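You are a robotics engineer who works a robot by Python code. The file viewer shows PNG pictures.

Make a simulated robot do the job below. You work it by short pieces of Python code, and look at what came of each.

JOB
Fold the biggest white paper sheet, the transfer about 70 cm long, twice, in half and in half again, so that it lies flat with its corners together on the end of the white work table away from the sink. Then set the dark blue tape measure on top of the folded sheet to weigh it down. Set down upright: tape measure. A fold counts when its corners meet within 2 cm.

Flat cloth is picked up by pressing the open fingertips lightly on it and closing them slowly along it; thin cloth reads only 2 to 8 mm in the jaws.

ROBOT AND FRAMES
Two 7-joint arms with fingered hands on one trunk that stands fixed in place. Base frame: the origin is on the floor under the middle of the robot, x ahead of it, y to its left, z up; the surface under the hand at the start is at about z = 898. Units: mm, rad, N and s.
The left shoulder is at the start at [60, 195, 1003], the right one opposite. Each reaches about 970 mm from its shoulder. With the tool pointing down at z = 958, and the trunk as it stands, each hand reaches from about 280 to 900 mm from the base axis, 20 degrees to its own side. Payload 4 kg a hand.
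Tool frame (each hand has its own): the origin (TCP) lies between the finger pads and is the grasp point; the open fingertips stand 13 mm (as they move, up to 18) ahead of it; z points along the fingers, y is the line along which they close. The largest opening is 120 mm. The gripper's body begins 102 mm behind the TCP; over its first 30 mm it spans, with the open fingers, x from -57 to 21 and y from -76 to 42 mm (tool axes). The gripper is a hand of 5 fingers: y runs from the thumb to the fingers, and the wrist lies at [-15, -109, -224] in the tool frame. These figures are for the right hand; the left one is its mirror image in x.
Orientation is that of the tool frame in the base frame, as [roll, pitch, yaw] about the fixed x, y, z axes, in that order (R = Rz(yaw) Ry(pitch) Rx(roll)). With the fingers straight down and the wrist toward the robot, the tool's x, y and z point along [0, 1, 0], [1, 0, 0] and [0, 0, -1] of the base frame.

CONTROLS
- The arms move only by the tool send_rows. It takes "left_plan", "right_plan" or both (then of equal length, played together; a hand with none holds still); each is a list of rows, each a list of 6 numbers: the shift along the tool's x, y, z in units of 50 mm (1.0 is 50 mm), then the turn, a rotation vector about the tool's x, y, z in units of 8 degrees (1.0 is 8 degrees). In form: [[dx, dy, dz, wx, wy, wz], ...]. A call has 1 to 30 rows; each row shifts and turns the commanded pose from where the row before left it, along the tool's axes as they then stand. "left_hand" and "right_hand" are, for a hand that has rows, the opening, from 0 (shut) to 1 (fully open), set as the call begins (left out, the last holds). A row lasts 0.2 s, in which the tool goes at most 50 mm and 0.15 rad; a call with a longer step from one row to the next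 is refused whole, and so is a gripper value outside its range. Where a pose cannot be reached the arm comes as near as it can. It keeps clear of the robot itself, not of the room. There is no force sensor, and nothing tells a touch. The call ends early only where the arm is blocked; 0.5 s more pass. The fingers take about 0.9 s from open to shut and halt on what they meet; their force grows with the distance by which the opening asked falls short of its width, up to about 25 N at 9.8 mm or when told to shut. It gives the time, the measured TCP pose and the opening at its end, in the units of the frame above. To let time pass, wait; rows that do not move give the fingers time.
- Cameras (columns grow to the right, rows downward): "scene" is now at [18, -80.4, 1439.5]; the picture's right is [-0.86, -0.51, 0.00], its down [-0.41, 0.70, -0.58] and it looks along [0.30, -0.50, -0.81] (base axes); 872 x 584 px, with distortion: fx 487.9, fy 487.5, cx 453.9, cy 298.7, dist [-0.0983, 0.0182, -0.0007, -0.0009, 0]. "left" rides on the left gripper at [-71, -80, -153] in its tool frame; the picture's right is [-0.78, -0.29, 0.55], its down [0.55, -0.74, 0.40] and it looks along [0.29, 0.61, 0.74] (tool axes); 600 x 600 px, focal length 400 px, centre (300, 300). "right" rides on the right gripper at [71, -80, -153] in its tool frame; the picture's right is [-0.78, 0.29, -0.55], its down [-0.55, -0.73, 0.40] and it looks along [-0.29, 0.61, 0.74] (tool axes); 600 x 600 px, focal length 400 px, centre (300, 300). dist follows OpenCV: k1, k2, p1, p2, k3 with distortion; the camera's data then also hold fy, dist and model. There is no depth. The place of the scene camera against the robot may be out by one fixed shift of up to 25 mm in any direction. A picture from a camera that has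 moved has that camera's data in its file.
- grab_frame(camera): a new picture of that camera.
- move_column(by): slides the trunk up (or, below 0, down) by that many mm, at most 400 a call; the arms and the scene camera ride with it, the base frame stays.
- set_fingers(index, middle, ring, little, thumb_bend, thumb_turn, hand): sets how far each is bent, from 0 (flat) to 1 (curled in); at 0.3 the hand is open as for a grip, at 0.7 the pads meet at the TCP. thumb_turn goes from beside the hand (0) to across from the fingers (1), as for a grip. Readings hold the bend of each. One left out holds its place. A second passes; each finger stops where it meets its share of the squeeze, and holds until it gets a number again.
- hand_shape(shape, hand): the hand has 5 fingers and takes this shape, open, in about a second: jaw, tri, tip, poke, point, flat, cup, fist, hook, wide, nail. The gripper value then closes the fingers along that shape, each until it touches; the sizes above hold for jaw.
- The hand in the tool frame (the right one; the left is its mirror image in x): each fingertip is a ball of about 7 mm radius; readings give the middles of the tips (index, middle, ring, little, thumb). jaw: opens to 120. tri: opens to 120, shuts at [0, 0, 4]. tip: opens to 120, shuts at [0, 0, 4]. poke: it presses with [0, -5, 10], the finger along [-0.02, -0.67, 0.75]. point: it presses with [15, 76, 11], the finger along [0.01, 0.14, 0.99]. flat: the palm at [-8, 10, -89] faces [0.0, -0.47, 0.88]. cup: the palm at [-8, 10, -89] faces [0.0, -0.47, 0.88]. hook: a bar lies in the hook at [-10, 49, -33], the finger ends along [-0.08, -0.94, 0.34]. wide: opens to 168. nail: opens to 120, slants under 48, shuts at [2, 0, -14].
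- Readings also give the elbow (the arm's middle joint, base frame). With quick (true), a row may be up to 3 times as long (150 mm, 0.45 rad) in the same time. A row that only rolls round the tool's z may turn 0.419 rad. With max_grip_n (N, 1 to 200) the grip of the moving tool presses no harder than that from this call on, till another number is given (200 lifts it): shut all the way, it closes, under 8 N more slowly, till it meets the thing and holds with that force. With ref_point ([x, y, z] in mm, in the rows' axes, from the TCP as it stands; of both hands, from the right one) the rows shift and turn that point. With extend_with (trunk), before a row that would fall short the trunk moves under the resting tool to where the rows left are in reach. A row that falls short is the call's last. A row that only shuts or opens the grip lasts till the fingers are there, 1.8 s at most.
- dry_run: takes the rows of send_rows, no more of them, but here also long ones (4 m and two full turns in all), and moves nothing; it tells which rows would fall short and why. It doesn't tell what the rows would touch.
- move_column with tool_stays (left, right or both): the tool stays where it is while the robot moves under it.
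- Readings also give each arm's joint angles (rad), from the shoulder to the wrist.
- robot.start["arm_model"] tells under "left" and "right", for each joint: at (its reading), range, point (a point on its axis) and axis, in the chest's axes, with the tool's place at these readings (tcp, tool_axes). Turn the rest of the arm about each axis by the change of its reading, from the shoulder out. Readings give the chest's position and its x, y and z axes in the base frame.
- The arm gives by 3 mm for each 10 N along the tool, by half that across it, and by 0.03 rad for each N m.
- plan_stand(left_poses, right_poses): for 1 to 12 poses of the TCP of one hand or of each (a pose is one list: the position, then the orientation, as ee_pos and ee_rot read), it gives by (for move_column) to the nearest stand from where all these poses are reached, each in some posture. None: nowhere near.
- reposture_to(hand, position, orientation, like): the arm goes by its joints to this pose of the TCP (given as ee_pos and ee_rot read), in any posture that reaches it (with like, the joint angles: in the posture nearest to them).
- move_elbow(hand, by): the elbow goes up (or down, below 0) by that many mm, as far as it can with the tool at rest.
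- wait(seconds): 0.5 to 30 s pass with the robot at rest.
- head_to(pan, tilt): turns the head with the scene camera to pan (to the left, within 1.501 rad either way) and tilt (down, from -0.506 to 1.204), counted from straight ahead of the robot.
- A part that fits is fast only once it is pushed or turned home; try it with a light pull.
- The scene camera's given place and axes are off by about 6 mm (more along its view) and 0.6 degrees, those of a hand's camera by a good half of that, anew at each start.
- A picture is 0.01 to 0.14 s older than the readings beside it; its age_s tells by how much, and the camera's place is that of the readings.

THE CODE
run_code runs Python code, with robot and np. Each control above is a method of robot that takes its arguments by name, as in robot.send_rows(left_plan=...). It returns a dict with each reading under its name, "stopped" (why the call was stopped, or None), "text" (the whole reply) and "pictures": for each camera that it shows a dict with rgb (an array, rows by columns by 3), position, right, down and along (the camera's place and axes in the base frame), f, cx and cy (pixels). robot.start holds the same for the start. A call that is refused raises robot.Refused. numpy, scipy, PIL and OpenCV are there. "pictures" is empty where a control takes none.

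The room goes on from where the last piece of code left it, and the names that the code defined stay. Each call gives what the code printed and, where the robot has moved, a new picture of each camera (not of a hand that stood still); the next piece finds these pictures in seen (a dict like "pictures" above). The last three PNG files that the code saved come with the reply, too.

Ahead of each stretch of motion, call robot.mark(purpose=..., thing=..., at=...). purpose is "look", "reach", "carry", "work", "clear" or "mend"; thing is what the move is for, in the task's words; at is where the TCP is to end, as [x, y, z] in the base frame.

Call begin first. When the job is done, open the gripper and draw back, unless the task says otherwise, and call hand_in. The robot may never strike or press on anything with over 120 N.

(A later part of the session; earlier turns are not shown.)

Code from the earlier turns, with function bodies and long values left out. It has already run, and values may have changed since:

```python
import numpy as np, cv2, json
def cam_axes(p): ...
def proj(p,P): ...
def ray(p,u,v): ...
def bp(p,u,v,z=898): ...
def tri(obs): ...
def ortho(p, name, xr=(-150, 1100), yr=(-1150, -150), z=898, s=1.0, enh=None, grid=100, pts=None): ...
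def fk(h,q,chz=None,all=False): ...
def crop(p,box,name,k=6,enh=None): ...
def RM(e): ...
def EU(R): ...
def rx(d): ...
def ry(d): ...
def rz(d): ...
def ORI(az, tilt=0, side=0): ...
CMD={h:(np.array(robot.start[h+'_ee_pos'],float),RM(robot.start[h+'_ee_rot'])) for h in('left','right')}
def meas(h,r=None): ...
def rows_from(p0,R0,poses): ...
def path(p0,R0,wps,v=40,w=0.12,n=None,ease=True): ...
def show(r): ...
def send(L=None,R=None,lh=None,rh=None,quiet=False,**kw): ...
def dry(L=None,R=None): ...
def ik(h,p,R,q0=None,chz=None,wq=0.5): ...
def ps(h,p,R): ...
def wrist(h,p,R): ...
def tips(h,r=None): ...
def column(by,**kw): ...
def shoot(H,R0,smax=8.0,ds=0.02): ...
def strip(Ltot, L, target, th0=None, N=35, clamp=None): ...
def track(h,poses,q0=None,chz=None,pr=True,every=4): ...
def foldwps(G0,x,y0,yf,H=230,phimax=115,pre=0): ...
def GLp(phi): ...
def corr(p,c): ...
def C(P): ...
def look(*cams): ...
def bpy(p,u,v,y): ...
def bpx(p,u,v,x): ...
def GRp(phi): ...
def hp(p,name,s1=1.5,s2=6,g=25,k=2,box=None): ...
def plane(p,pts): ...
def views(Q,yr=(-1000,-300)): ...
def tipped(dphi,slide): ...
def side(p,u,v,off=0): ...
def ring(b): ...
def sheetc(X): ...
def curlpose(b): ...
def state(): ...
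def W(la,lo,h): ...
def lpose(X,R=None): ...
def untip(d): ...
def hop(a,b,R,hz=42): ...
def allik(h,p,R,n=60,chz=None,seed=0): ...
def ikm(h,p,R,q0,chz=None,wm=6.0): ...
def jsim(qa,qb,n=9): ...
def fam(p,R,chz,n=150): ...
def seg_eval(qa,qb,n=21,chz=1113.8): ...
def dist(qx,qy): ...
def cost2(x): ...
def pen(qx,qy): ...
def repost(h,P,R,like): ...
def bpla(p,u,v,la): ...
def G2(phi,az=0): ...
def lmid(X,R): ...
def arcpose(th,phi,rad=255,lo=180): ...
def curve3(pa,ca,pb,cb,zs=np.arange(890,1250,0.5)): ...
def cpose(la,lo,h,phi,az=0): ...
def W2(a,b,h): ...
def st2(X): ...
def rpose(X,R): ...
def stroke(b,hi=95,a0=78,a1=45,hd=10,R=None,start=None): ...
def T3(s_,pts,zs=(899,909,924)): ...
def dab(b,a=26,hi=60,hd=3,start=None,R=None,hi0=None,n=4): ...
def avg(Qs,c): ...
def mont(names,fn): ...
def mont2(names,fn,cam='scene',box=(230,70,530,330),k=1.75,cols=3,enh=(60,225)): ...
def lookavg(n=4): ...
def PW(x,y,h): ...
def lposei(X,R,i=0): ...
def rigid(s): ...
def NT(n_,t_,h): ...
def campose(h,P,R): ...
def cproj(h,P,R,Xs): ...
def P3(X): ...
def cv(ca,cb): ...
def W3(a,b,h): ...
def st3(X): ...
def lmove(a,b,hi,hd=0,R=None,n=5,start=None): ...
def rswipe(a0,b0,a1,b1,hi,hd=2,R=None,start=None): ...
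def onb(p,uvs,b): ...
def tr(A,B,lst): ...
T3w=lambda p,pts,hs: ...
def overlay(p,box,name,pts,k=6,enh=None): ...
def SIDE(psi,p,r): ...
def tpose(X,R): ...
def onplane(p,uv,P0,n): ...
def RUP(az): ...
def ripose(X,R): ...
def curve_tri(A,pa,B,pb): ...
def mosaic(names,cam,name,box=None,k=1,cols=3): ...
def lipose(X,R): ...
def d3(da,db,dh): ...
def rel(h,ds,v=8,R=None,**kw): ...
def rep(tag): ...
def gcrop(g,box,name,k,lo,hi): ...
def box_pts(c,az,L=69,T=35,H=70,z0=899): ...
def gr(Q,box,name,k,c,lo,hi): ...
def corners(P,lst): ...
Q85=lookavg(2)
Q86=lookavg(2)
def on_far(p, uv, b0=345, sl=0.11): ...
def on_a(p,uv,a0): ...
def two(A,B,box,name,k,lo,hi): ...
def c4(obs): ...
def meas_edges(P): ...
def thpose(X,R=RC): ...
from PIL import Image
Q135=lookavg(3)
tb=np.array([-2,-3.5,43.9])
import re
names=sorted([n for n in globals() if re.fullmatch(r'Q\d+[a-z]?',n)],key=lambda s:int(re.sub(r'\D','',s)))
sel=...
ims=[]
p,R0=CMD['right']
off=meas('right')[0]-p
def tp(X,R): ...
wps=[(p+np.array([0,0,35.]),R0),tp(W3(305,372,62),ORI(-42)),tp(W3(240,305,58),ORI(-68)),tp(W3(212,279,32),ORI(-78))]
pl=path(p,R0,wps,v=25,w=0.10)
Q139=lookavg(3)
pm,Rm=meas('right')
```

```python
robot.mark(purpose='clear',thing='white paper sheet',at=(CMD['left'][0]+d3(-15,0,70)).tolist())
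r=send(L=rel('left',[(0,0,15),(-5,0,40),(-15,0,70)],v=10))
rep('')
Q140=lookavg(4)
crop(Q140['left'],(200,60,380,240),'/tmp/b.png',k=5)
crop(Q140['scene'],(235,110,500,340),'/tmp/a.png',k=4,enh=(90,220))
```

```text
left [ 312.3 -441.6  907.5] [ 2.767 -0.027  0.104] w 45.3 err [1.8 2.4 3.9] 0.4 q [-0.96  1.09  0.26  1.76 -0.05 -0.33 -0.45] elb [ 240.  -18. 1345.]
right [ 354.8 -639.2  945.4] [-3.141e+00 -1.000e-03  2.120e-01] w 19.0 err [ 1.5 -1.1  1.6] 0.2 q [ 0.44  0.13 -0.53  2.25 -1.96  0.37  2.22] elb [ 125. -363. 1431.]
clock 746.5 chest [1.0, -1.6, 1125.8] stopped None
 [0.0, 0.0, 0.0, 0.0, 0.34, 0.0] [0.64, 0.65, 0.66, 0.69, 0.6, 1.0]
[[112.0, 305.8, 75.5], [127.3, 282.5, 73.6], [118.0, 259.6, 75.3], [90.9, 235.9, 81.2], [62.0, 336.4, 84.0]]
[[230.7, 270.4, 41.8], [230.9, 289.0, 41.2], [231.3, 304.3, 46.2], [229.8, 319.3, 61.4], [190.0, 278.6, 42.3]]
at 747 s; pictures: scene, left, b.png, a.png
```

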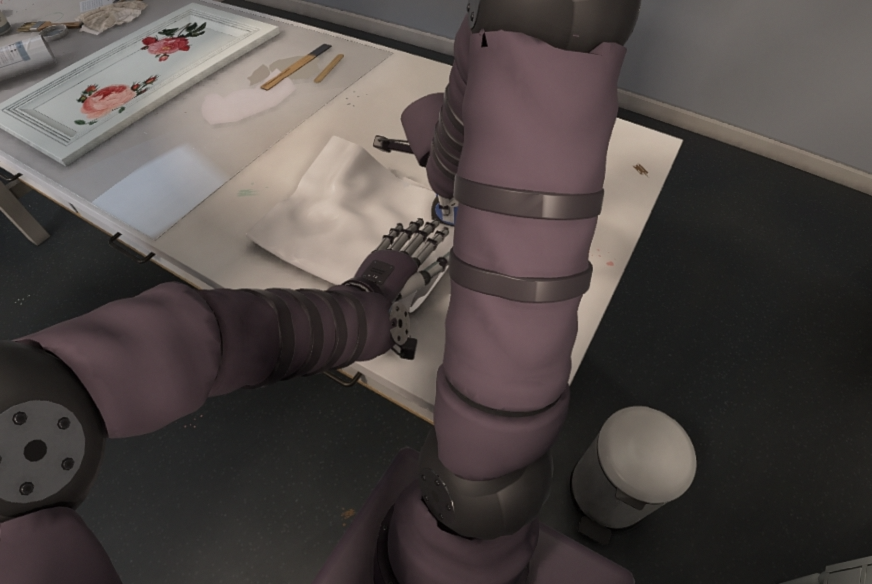

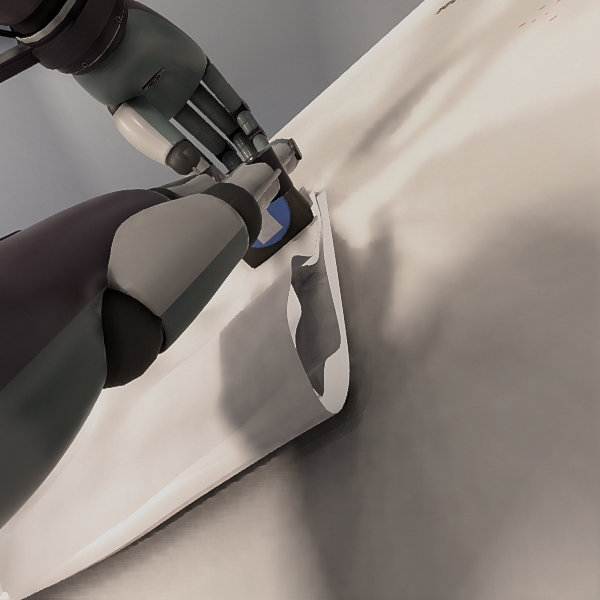

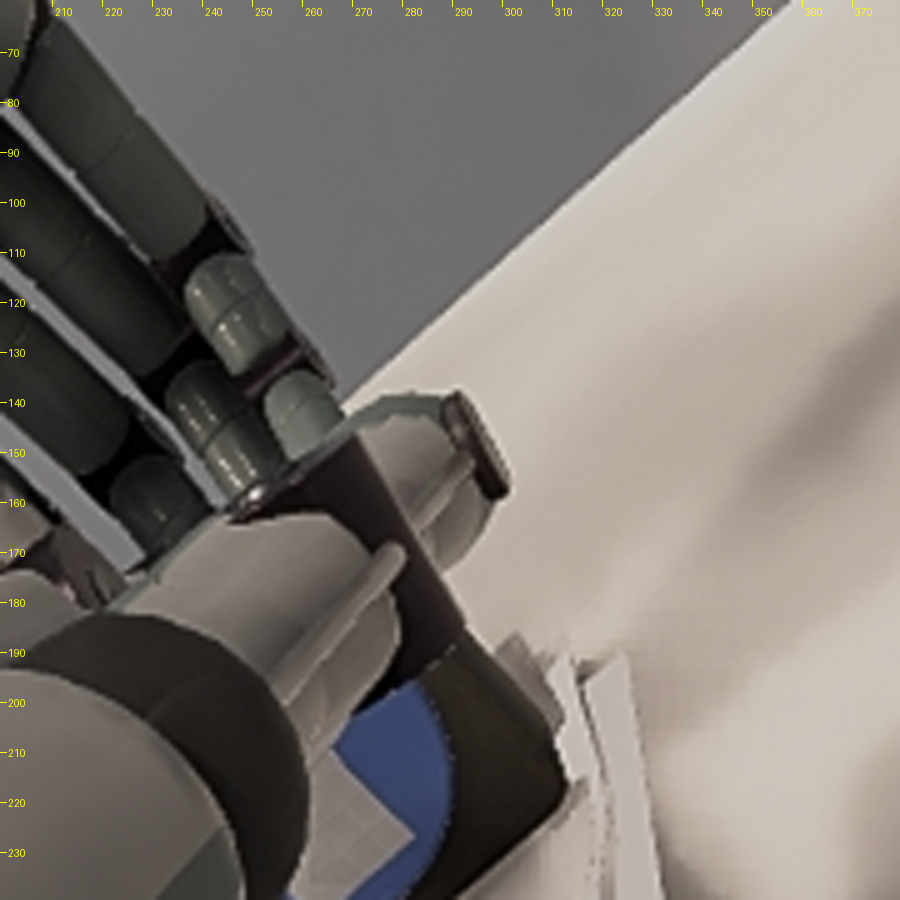

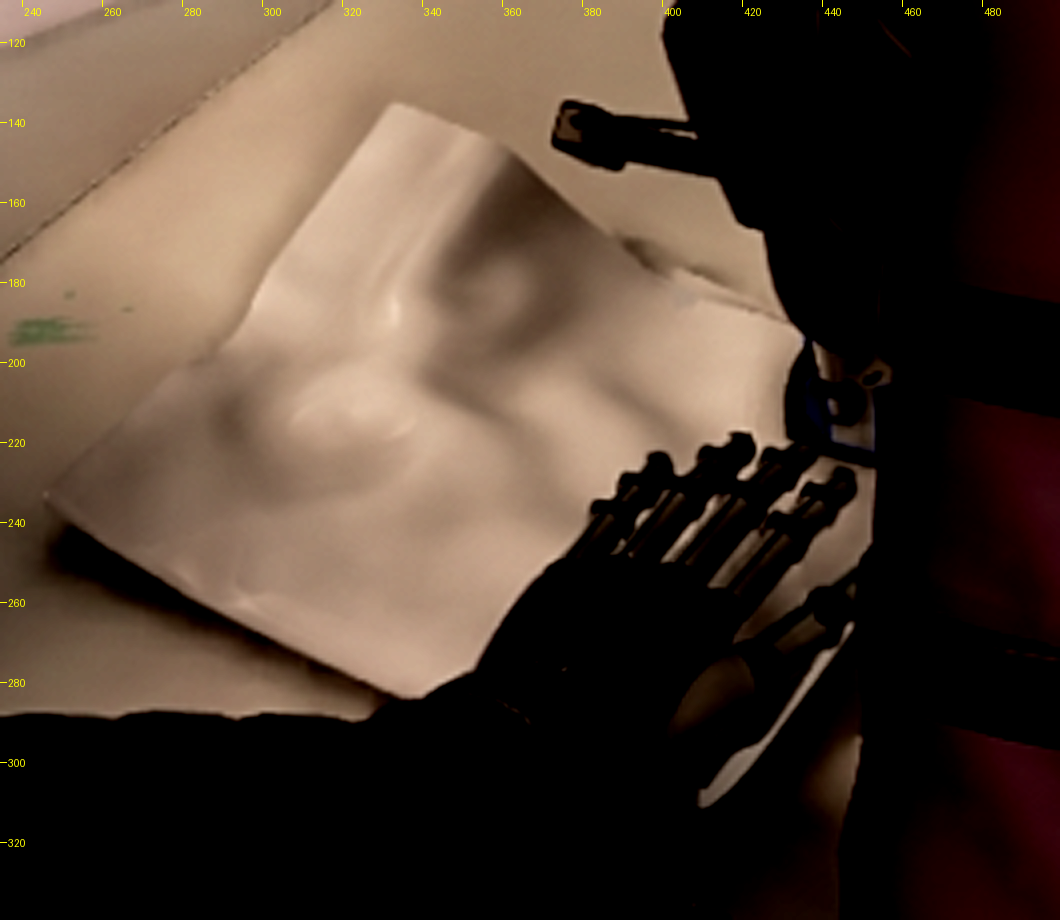

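```python
Q=lookavg(8)
crop(Q['left'],(285,170,345,230),'/tmp/a.png',k=14,enh=(110,215))
crop(Q139['left'],(235,110,295,170),'/tmp/b.png',k=14,enh=(110,225))
def ata(p,uv,a):
    o=np.array(st3(np.array(p['position'])));X=np.array(st3(bp(p,*uv,z=899)));t=(a-o[0])/(X[0]-o[0]);return (o+t*(X-o)).round(1)
print('B2',ata(Q['left'],(303,186),243),ata(Q139['left'],(253,127.5),243),ata(Q135['left'],(259,130),245))
print('B1',ata(Q['left'],(324.5,190),246),ata(Q135['left'],(277,133),246))
print('T2',ata(Q['left'],(312,190),243),ata(Q139['left'],(263,136),243))
print('T1',ata(Q['left'],(313,187),258),ata(Q135['left'],(266,133),258))
tr(Q139['left'],Q['left'],[('B2',(253,127.5),(303,186))])
```

```text
B2 [243.  324.9  15.2] [243.  325.4  15.2] [245.  327.6  10.7]
B1 [246.  337.4  -2.1] [246.  337.2  -0.9]
T2 [243.  328.8   6.7] [243.  327.1   5.1]
T1 [258.  330.5   3.7] [258.  329.7   3.6]
B2 [243.1 325.1  15.2] [[-0.2, 0.2], [0.2, -0.2]]
at 747 s; pictures: a.png, b.png
```

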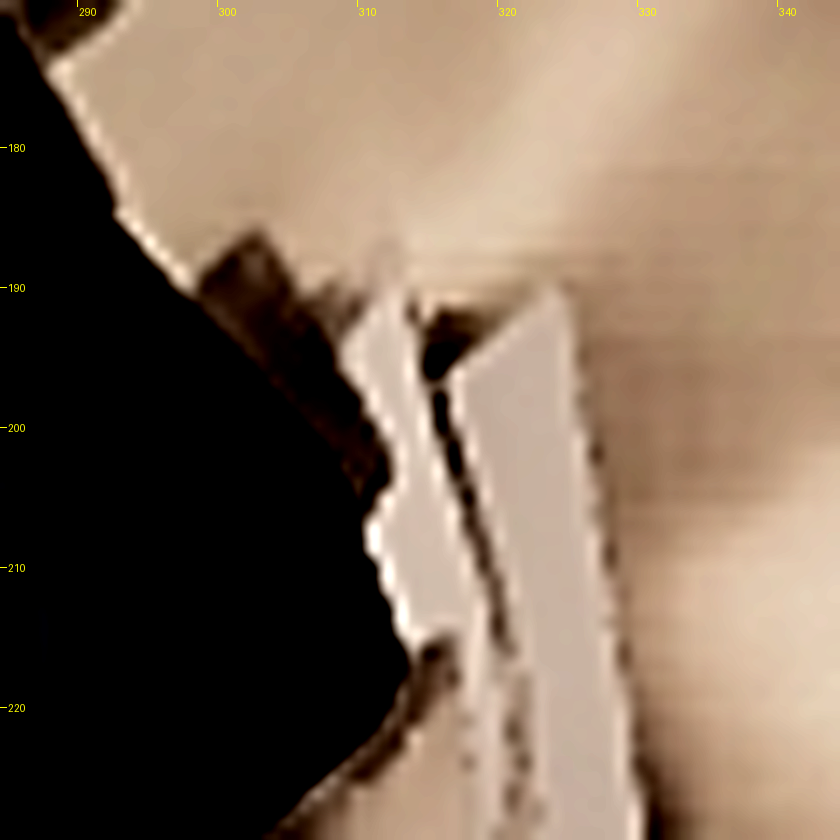

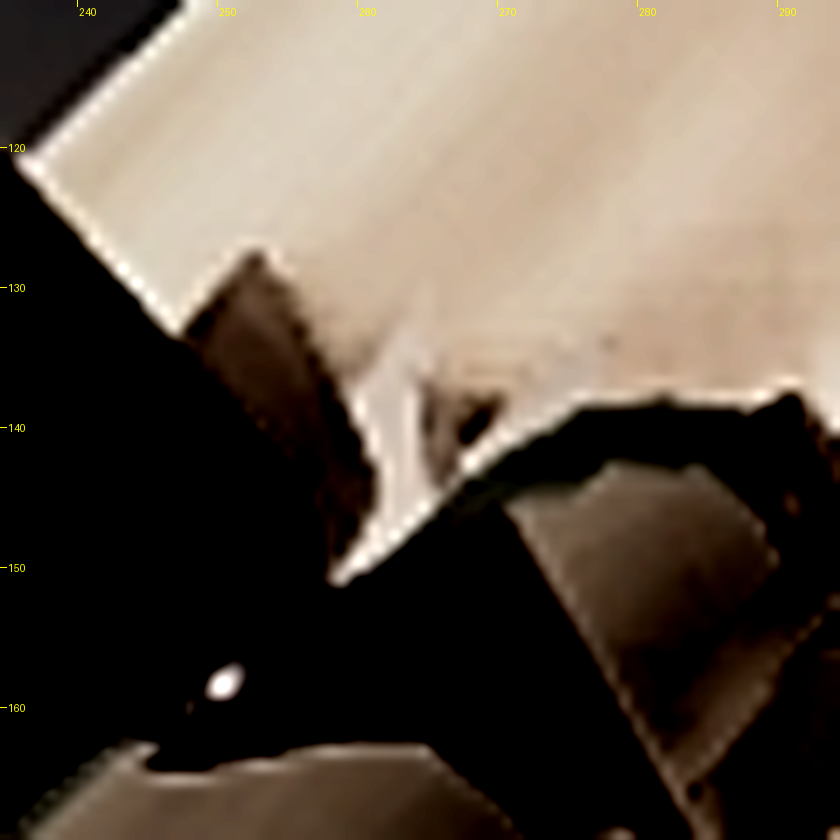

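```python
robot.mark(purpose='mend',thing='white paper sheet',at=(CMD['left'][0]+d3(15,0,-70)).tolist())
r=send(L=rel('left',[(10,0,-30),(15,0,-55),(15,0,-70)],v=12))
rep('')
Q141=lookavg(3)
crop(Q141['left'],(235,110,295,170),'/tmp/b.png',k=12,enh=(110,225))
```

```text
left [ 314.3 -455.5  838.2] [ 2.763 -0.03   0.108] w 45.3 err [1.2 3.3 4.6] 0.5 q [-0.93  1.26  0.26  1.67 -0.1  -0.41 -0.46] elb [ 257.  -45. 1288.]
right [ 354.8 -638.6  944.6] [-3.141e+00 -1.000e-03  2.120e-01] w 19.0 err [ 1.5 -0.5  0.8] 0.2 q [ 0.44  0.13 -0.53  2.26 -1.97  0.37  2.23] elb [ 125. -363. 1431.]
clock 749.2 chest [1.0, -1.6, 1125.9] stopped None
 [0.0, 0.0, 0.0, 0.0, 0.34, 0.0] [0.64, 0.65, 0.66, 0.69, 0.6, 1.0]
[[125.8, 306.0, 6.5], [141.4, 284.2, 6.6], [131.6, 259.8, 6.5], [104.5, 236.3, 12.3], [76.0, 336.8, 14.7]]
[[230.1, 270.3, 41.0], [230.4, 288.9, 40.4], [229.3, 303.3, 45.9], [229.2, 319.2, 60.6], [190.0, 277.9, 41.4]]
at 750 s; pictures: scene, left, b.png
```

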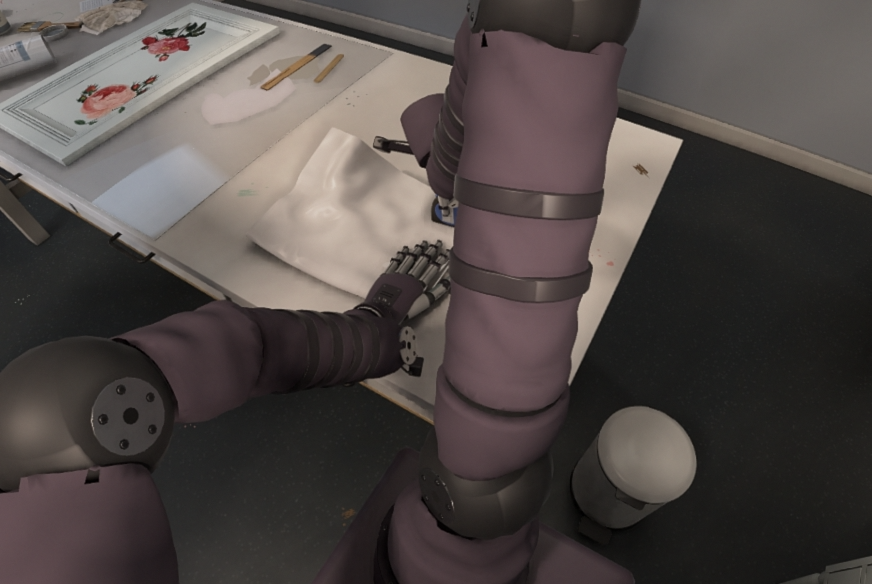

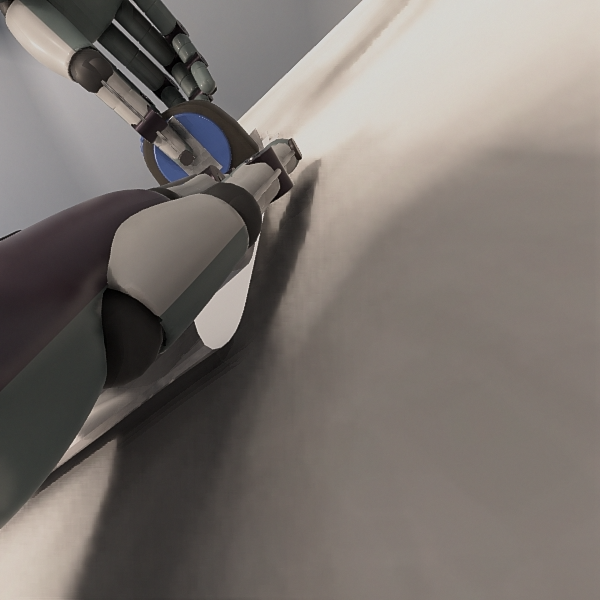

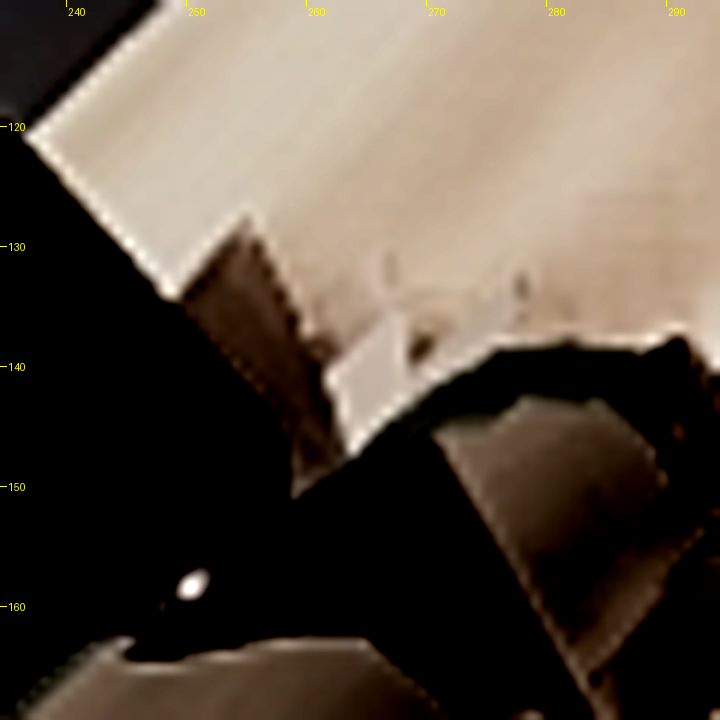

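```python
robot.mark(purpose='mend',thing='dark blue tape measure',at=(CMD['right'][0]+d3(14,12,0)).tolist())
r=send(R=rel('right',[(0,0,14),(3,2.5,22),(14,12,24)],v=8))
rep('')
Q142=lookavg(4)
crop(Q142['left'],(235,105,295,165),'/tmp/b.png',k=12,enh=(110,225))
crop(Q142['right'],(150,280,370,520),'/tmp/a.png',k=4,enh=(60,225))
pm,Rm=meas('right'); print(st3(pm+Rm@tb))
```

```text
left [ 313.9 -455.4  837.8] [ 2.761 -0.028  0.108] w 45.4 err [0.8 3.4 4.2] 0.6 q [-0.93  1.26  0.26  1.67 -0.1  -0.41 -0.46] elb [ 258.  -48. 1291.]
right [ 345.1 -654.5  970. ] [-3.141e+00 -1.000e-03  2.120e-01] w 19.0 err [ 1.2 -0.5  2.2] 0.2 q [ 0.42  0.09 -0.54  2.23 -1.81  0.37  2.04] elb [ 110. -358. 1440.]
clock 751.7 chest [1.0, -1.7, 1125.8] stopped None
 [0.0, 0.0, 0.0, 0.0, 0.34, 0.0] [0.64, 0.65, 0.66, 0.69, 0.6, 1.0]
[[126.9, 305.6, 7.0], [141.1, 284.4, 6.4], [131.1, 259.4, 7.6], [104.2, 236.5, 12.0], [75.7, 337.0, 14.5]]
[[244.0, 282.6, 66.4], [244.3, 301.3, 65.8], [243.3, 315.6, 71.3], [243.2, 331.5, 86.0], [204.0, 290.3, 66.8]]
[226.3 291.3  27.1]
at 752 s; pictures: scene, right, b.png, a.png
```

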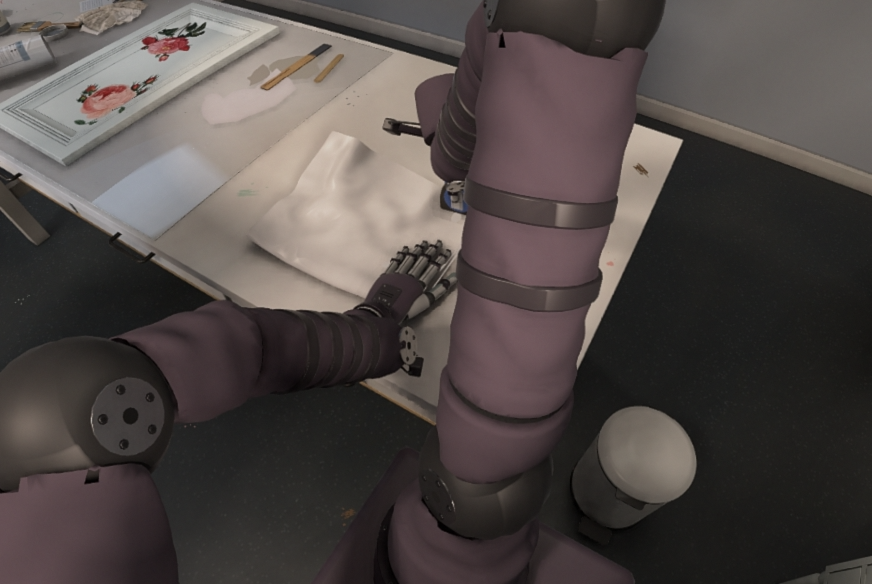

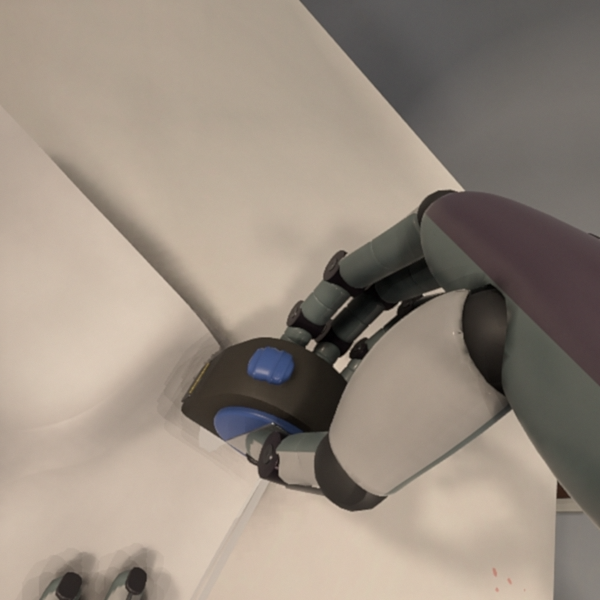

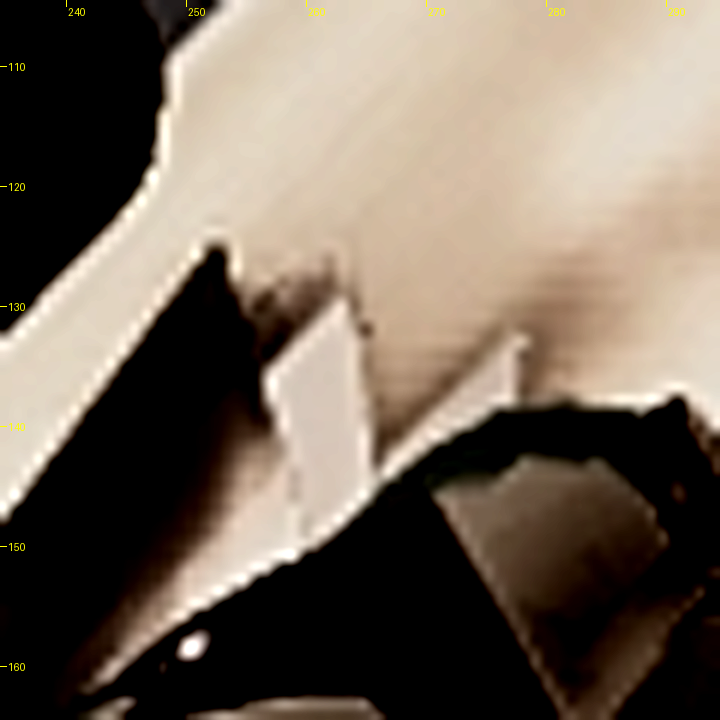

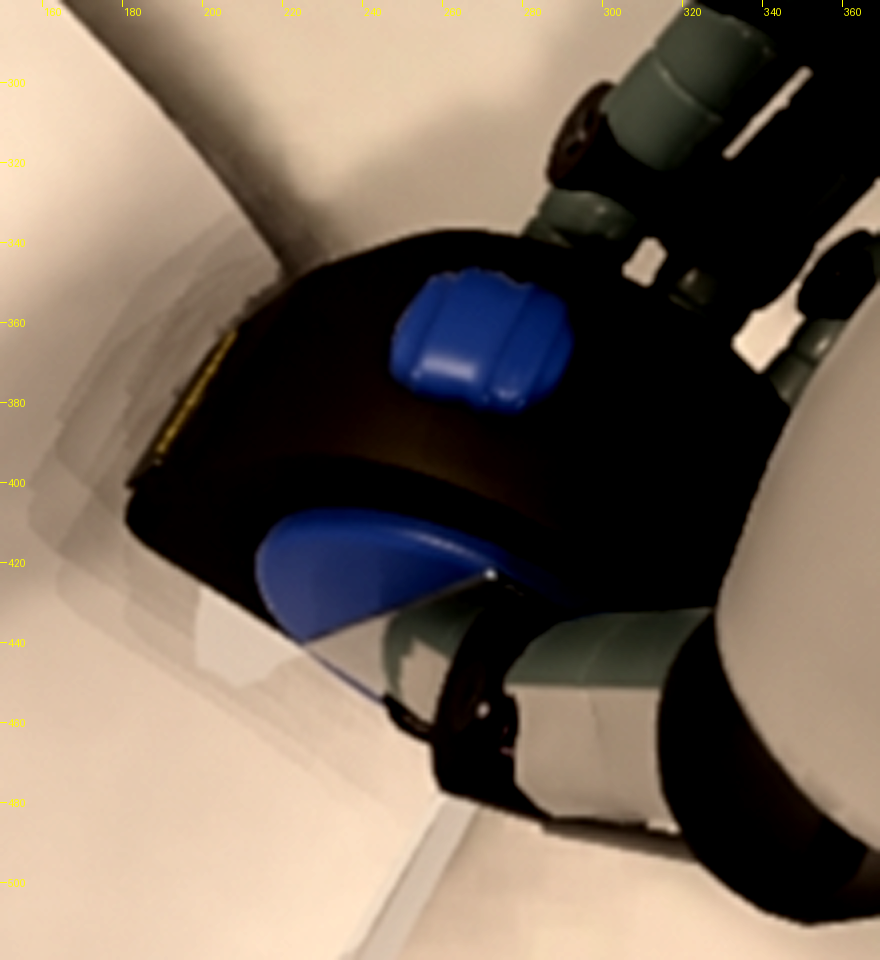

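```python
r=send(R=rel('right',[(1,1,-12),(2,2,-24.3)],v=6))
rep('')
Q143=lookavg(6)
crop(Q143['left'],(235,105,295,165),'/tmp/b.png',k=12,enh=(60,225))
crop(Q143['right'],(130,260,370,560),'/tmp/a.png',k=3,enh=(60,225))
pm,Rm=meas('right'); print(st3(pm+Rm@tb))
```

```text
left [ 313.9 -455.4  837.8] [ 2.761 -0.028  0.108] w 45.4 err [0.8 3.4 4.2] 0.6 q [-0.93  1.26  0.26  1.67 -0.1  -0.41 -0.46] elb [ 258.  -48. 1291.]
right [ 344.  -658.3  944.6] [ 3.14e+00 -1.00e-03  2.12e-01] w 18.9 err [ 1.7 -2.   1.1] 0.2 q [ 0.48  0.14 -0.55  2.22 -2.    0.32  2.23] elb [ 125. -366. 1433.]
clock 753.3 chest [1.0, -1.7, 1125.9] stopped None
 [0.0, 0.0, 0.0, 0.0, 0.34, 0.0] [0.64, 0.65, 0.66, 0.69, 0.6, 1.0]
[[126.9, 305.6, 7.0], [141.1, 284.4, 6.4], [131.1, 259.4, 7.6], [104.2, 236.5, 12.0], [75.7, 337.0, 14.5]]
[[248.2, 284.1, 40.9], [247.9, 303.0, 40.4], [246.8, 317.3, 45.9], [246.7, 333.3, 60.6], [207.8, 293.2, 42.0]]
[230.  293.    1.7]
at 754 s; pictures: scene, right, b.png, a.png
```

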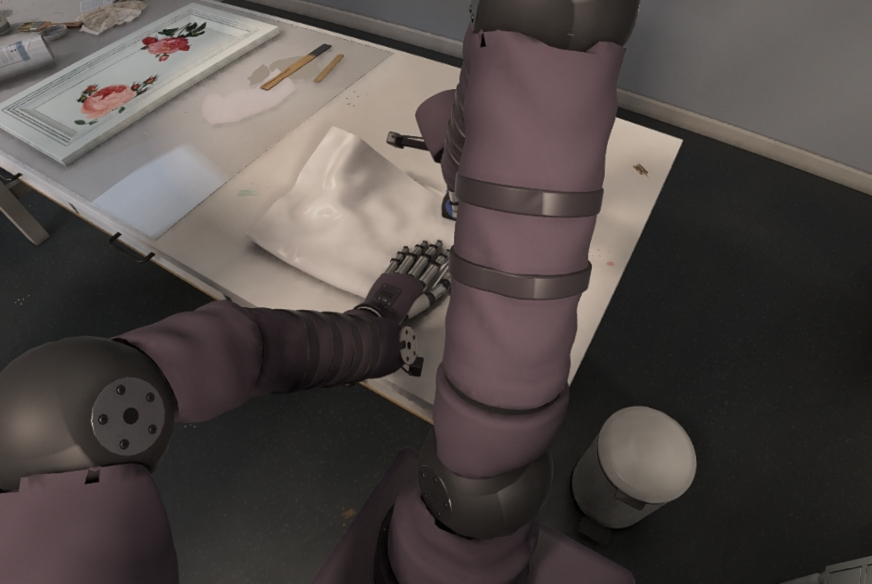

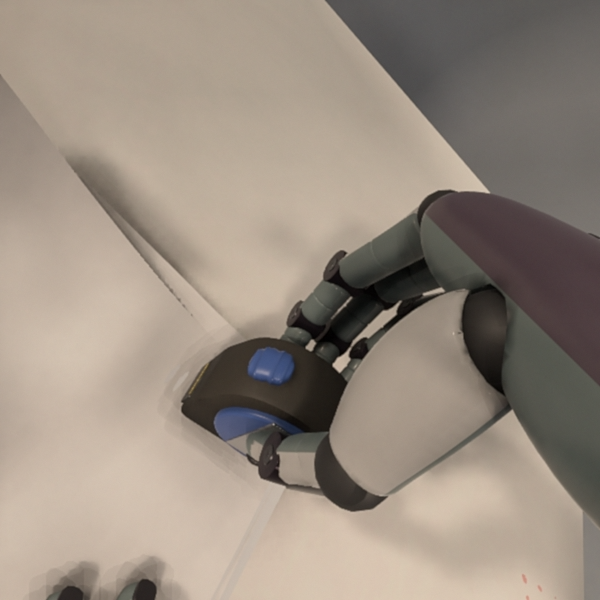

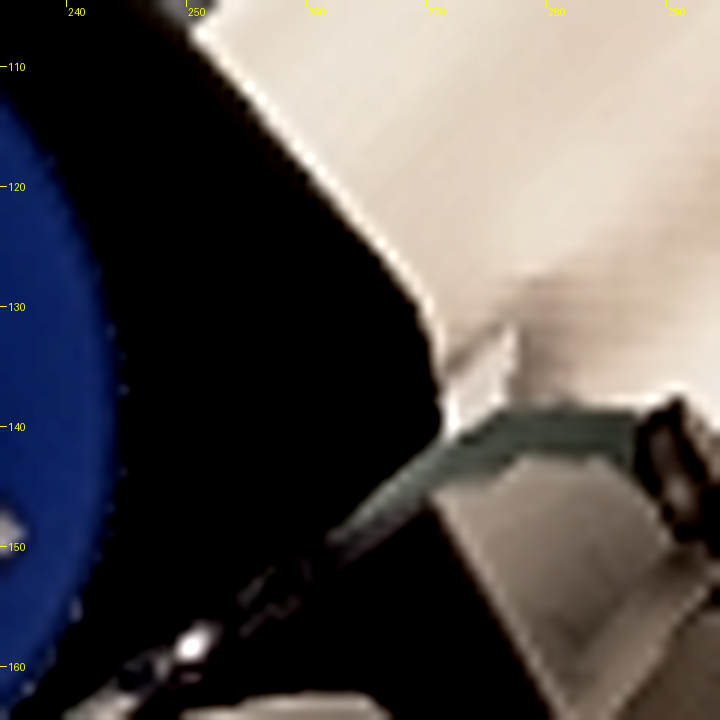

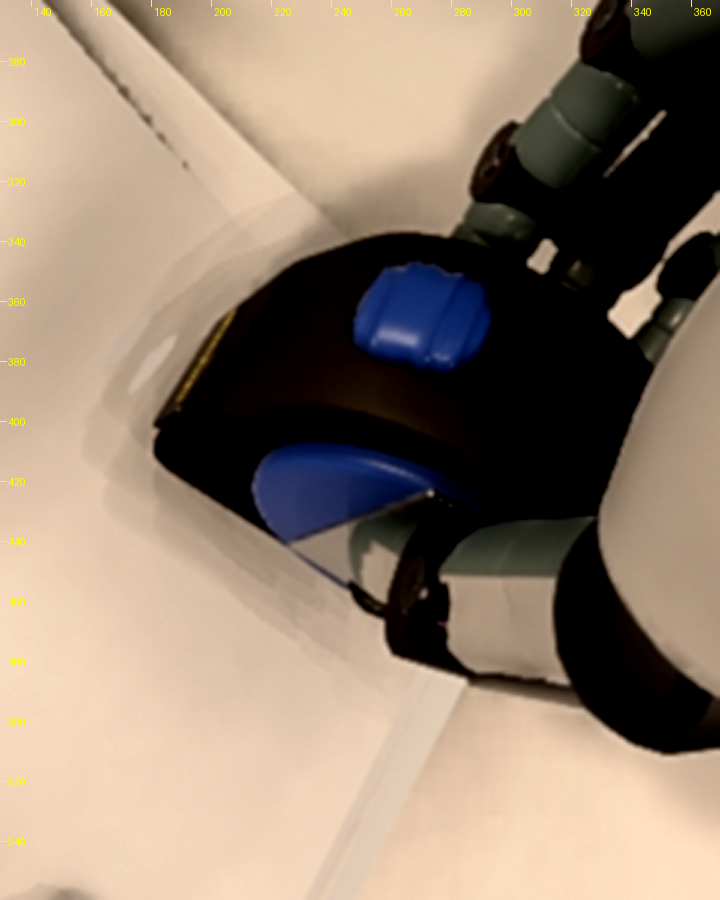

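```python
pl=rel('left',[(0,0,15),(-5,-5,50),(-15,-70,95),(-25,-250,105),(-25,-400,95)],v=35)
pl=rel('left',[(0,0,15)],v=8)+path(CMD['left'][0]+d3(0,0,15),CMD['left'][1],[(CMD['left'][0]+d3(*d),CMD['left'][1]) for d in [(-5,-5,50),(-15,-70,95),(-25,-250,105),(-25,-400,95)]],v=38)
print(len(pl),dry(L=pl))
```

```text
15 left hand would fall short: row 15 (row 15: the arm is stretched; short by 14.0 mm and 0.0 rad; no clear posture reaches the last pose from here; it does with the tool turned by [0.052, -0.489, 0.192] rad about the base axes; with extend_with the robot looks for a place from which the rows are in reach)
left fingertips at the last pose, as now bent (base frame): [[700.0, -461.0, 1000.0], [725.0, -471.0, 999.0], [746.0, -458.0, 1000.0], [765.0, -427.0, 1005.0], [661.0, -416.0, 1008.0]]
at 754 s; pictures: scene
```

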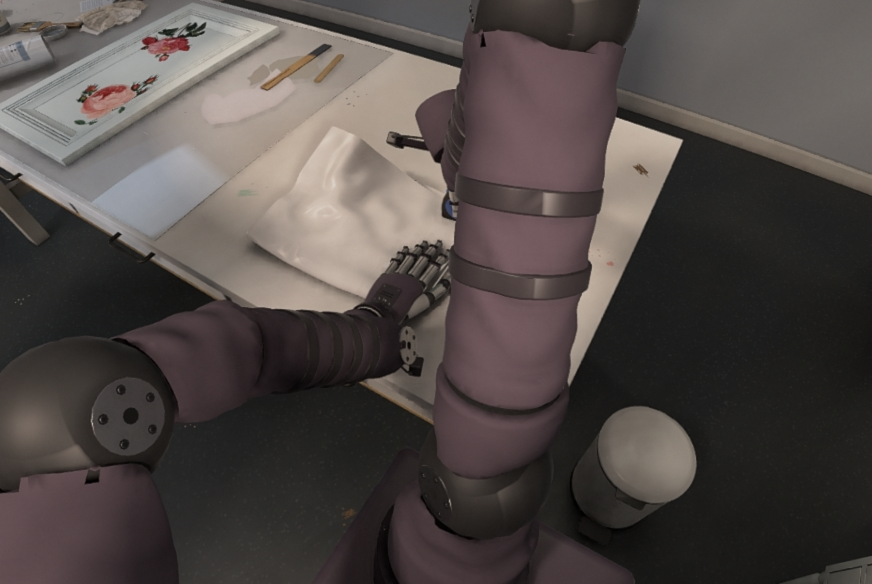

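```python
p,R0=CMD['left']
pl=rel('left',[(0,0,15)],v=8)+path(p+d3(0,0,15),R0,[(p+d3(*d),R0) for d in [(-5,-5,50),(-20,-70,95),(-45,-250,100),(-70,-385,80)]],v=38)
t=dry(L=pl); print(len(pl),t)
if 'every row' in t:
    robot.mark(purpose='clear',thing='white paper sheet',at=pl[-1][0].tolist())
    r=send(L=pl); rep('')
    Q144=lookavg(4)
    crop(Q144['scene'],(235,110,500,340),'/tmp/a.png',k=4,enh=(90,220))
```

```text
15 every row is in reach
left fingertips at the last pose, as now bent (base frame): [[678.0, -419.0, 985.0], [702.0, -429.0, 984.0], [724.0, -416.0, 985.0], [742.0, -385.0, 990.0], [639.0, -375.0, 993.0]]
left [ 681.8 -318.7  917.4] [ 2.768 -0.028  0.104] w 45.1 err [1.7 4.3 3.8] 0.4 q [-0.17  1.53  1.02  0.85 -0.66  0.64 -0.9 ] elb [ 404.  108. 1152.]
right [ 344.  -658.2  944.6] [-3.141e+00 -1.000e-03  2.120e-01] w 19.0 err [ 1.7 -1.9  1.1] 0.2 q [ 0.48  0.14 -0.55  2.22 -2.    0.32  2.23] elb [ 125. -366. 1433.]
clock 758.0 chest [1.9, -2.0, 1125.1] stopped None
 [0.0, 0.0, 0.0, 0.0, 0.34, 0.0] [0.64, 0.65, 0.66, 0.69, 0.6, 1.0]
[[55.5, -80.2, 84.8], [69.7, -101.8, 82.8], [60.1, -126.1, 86.0], [34.1, -149.2, 91.1], [5.2, -48.8, 93.8]]
[[248.1, 284.1, 40.9], [247.7, 301.4, 40.8], [247.9, 317.2, 45.3], [246.6, 333.3, 60.6], [207.5, 291.9, 40.6]]
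at 758 s; pictures: scene, left, a.png
```

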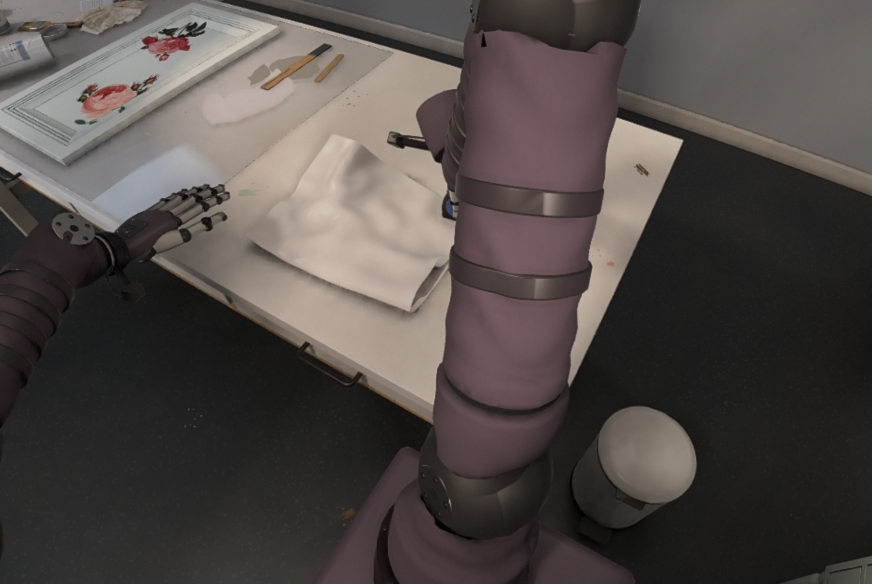

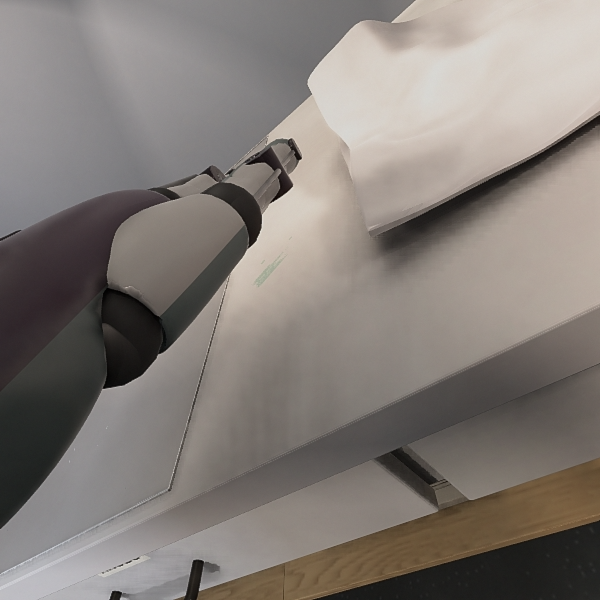

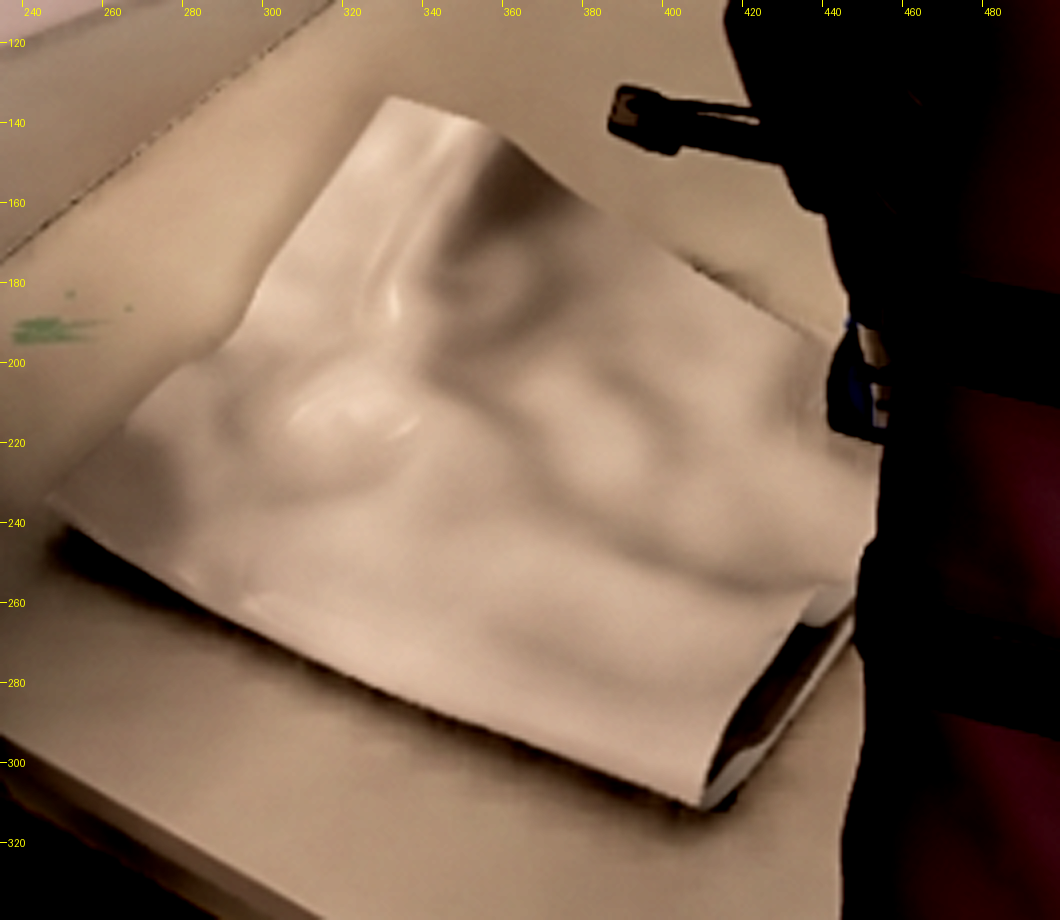

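```python
Q=lookavg(8); Q144=Q
crop(Q['left'],(280,0,480,260),'/tmp/a.png',k=4,enh=(90,225))
tr(Q['left'],Q['scene'],[('tip',(308,82),(332,133)),('ridge',(360,22),(358,142)),('centre',(371,233),(246,235)),('kink',(349,149),(290,197))])
print(st3(np.array(Q['left']['position'])))
```

```text
tip [283.7   5.1  76.7] [[-0.7, -0.1], [0.2, 0.3]]
ridge [265.3  72.8  84.9] [[-0.6, -0.1], [0.2, 0.3]]
centre [ 27.3 -38.9  25.6] [[-2.9, -0.9], [0.5, 0.9]]
kink [133.  -11.2  36.7] [[2.5, 0.5], [-0.6, -0.9]]
[-181.3  -36.3  129.3]
at 758 s; pictures: a.png
```

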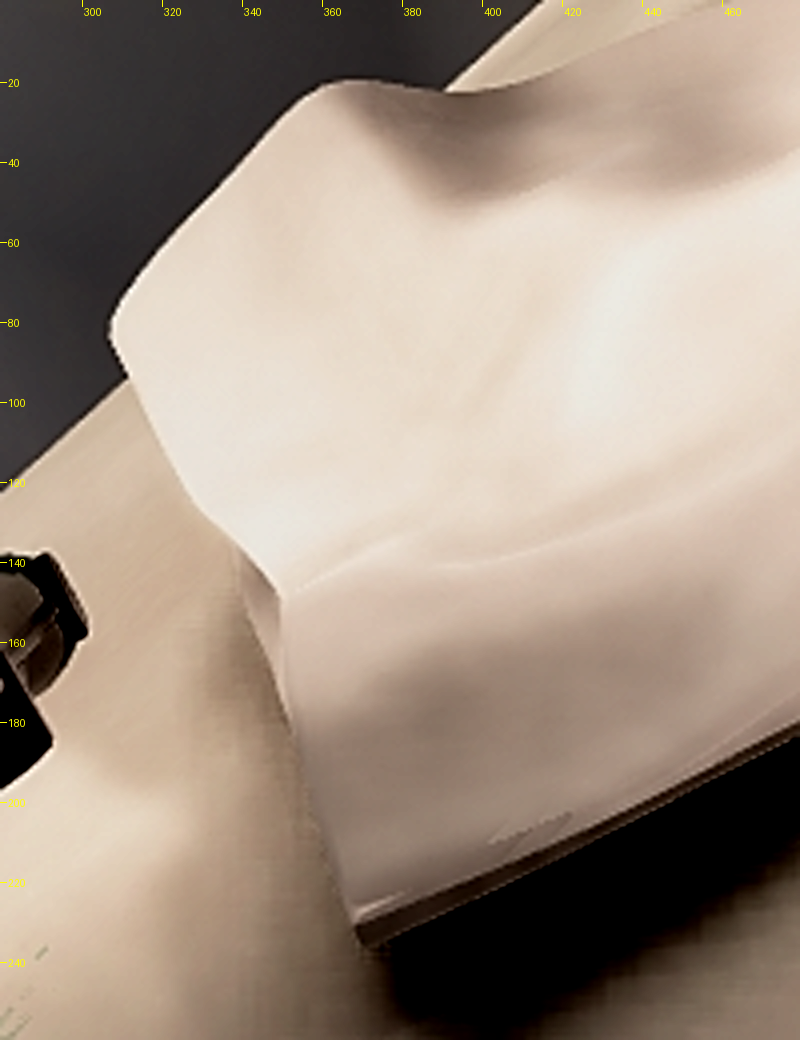

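```python
crop(Q86['right'],(130,20,360,270),'/tmp/a.png',k=4,enh=(60,235))
crop(Q85['right'],(150,0,380,230),'/tmp/b.png',k=4,enh=(60,235))
crop(Q86['scene'],(235,110,500,340),'/tmp/c.png',k=4,enh=(90,220))
```

```text
at 758 s; pictures: a.png, b.png, c.png
```

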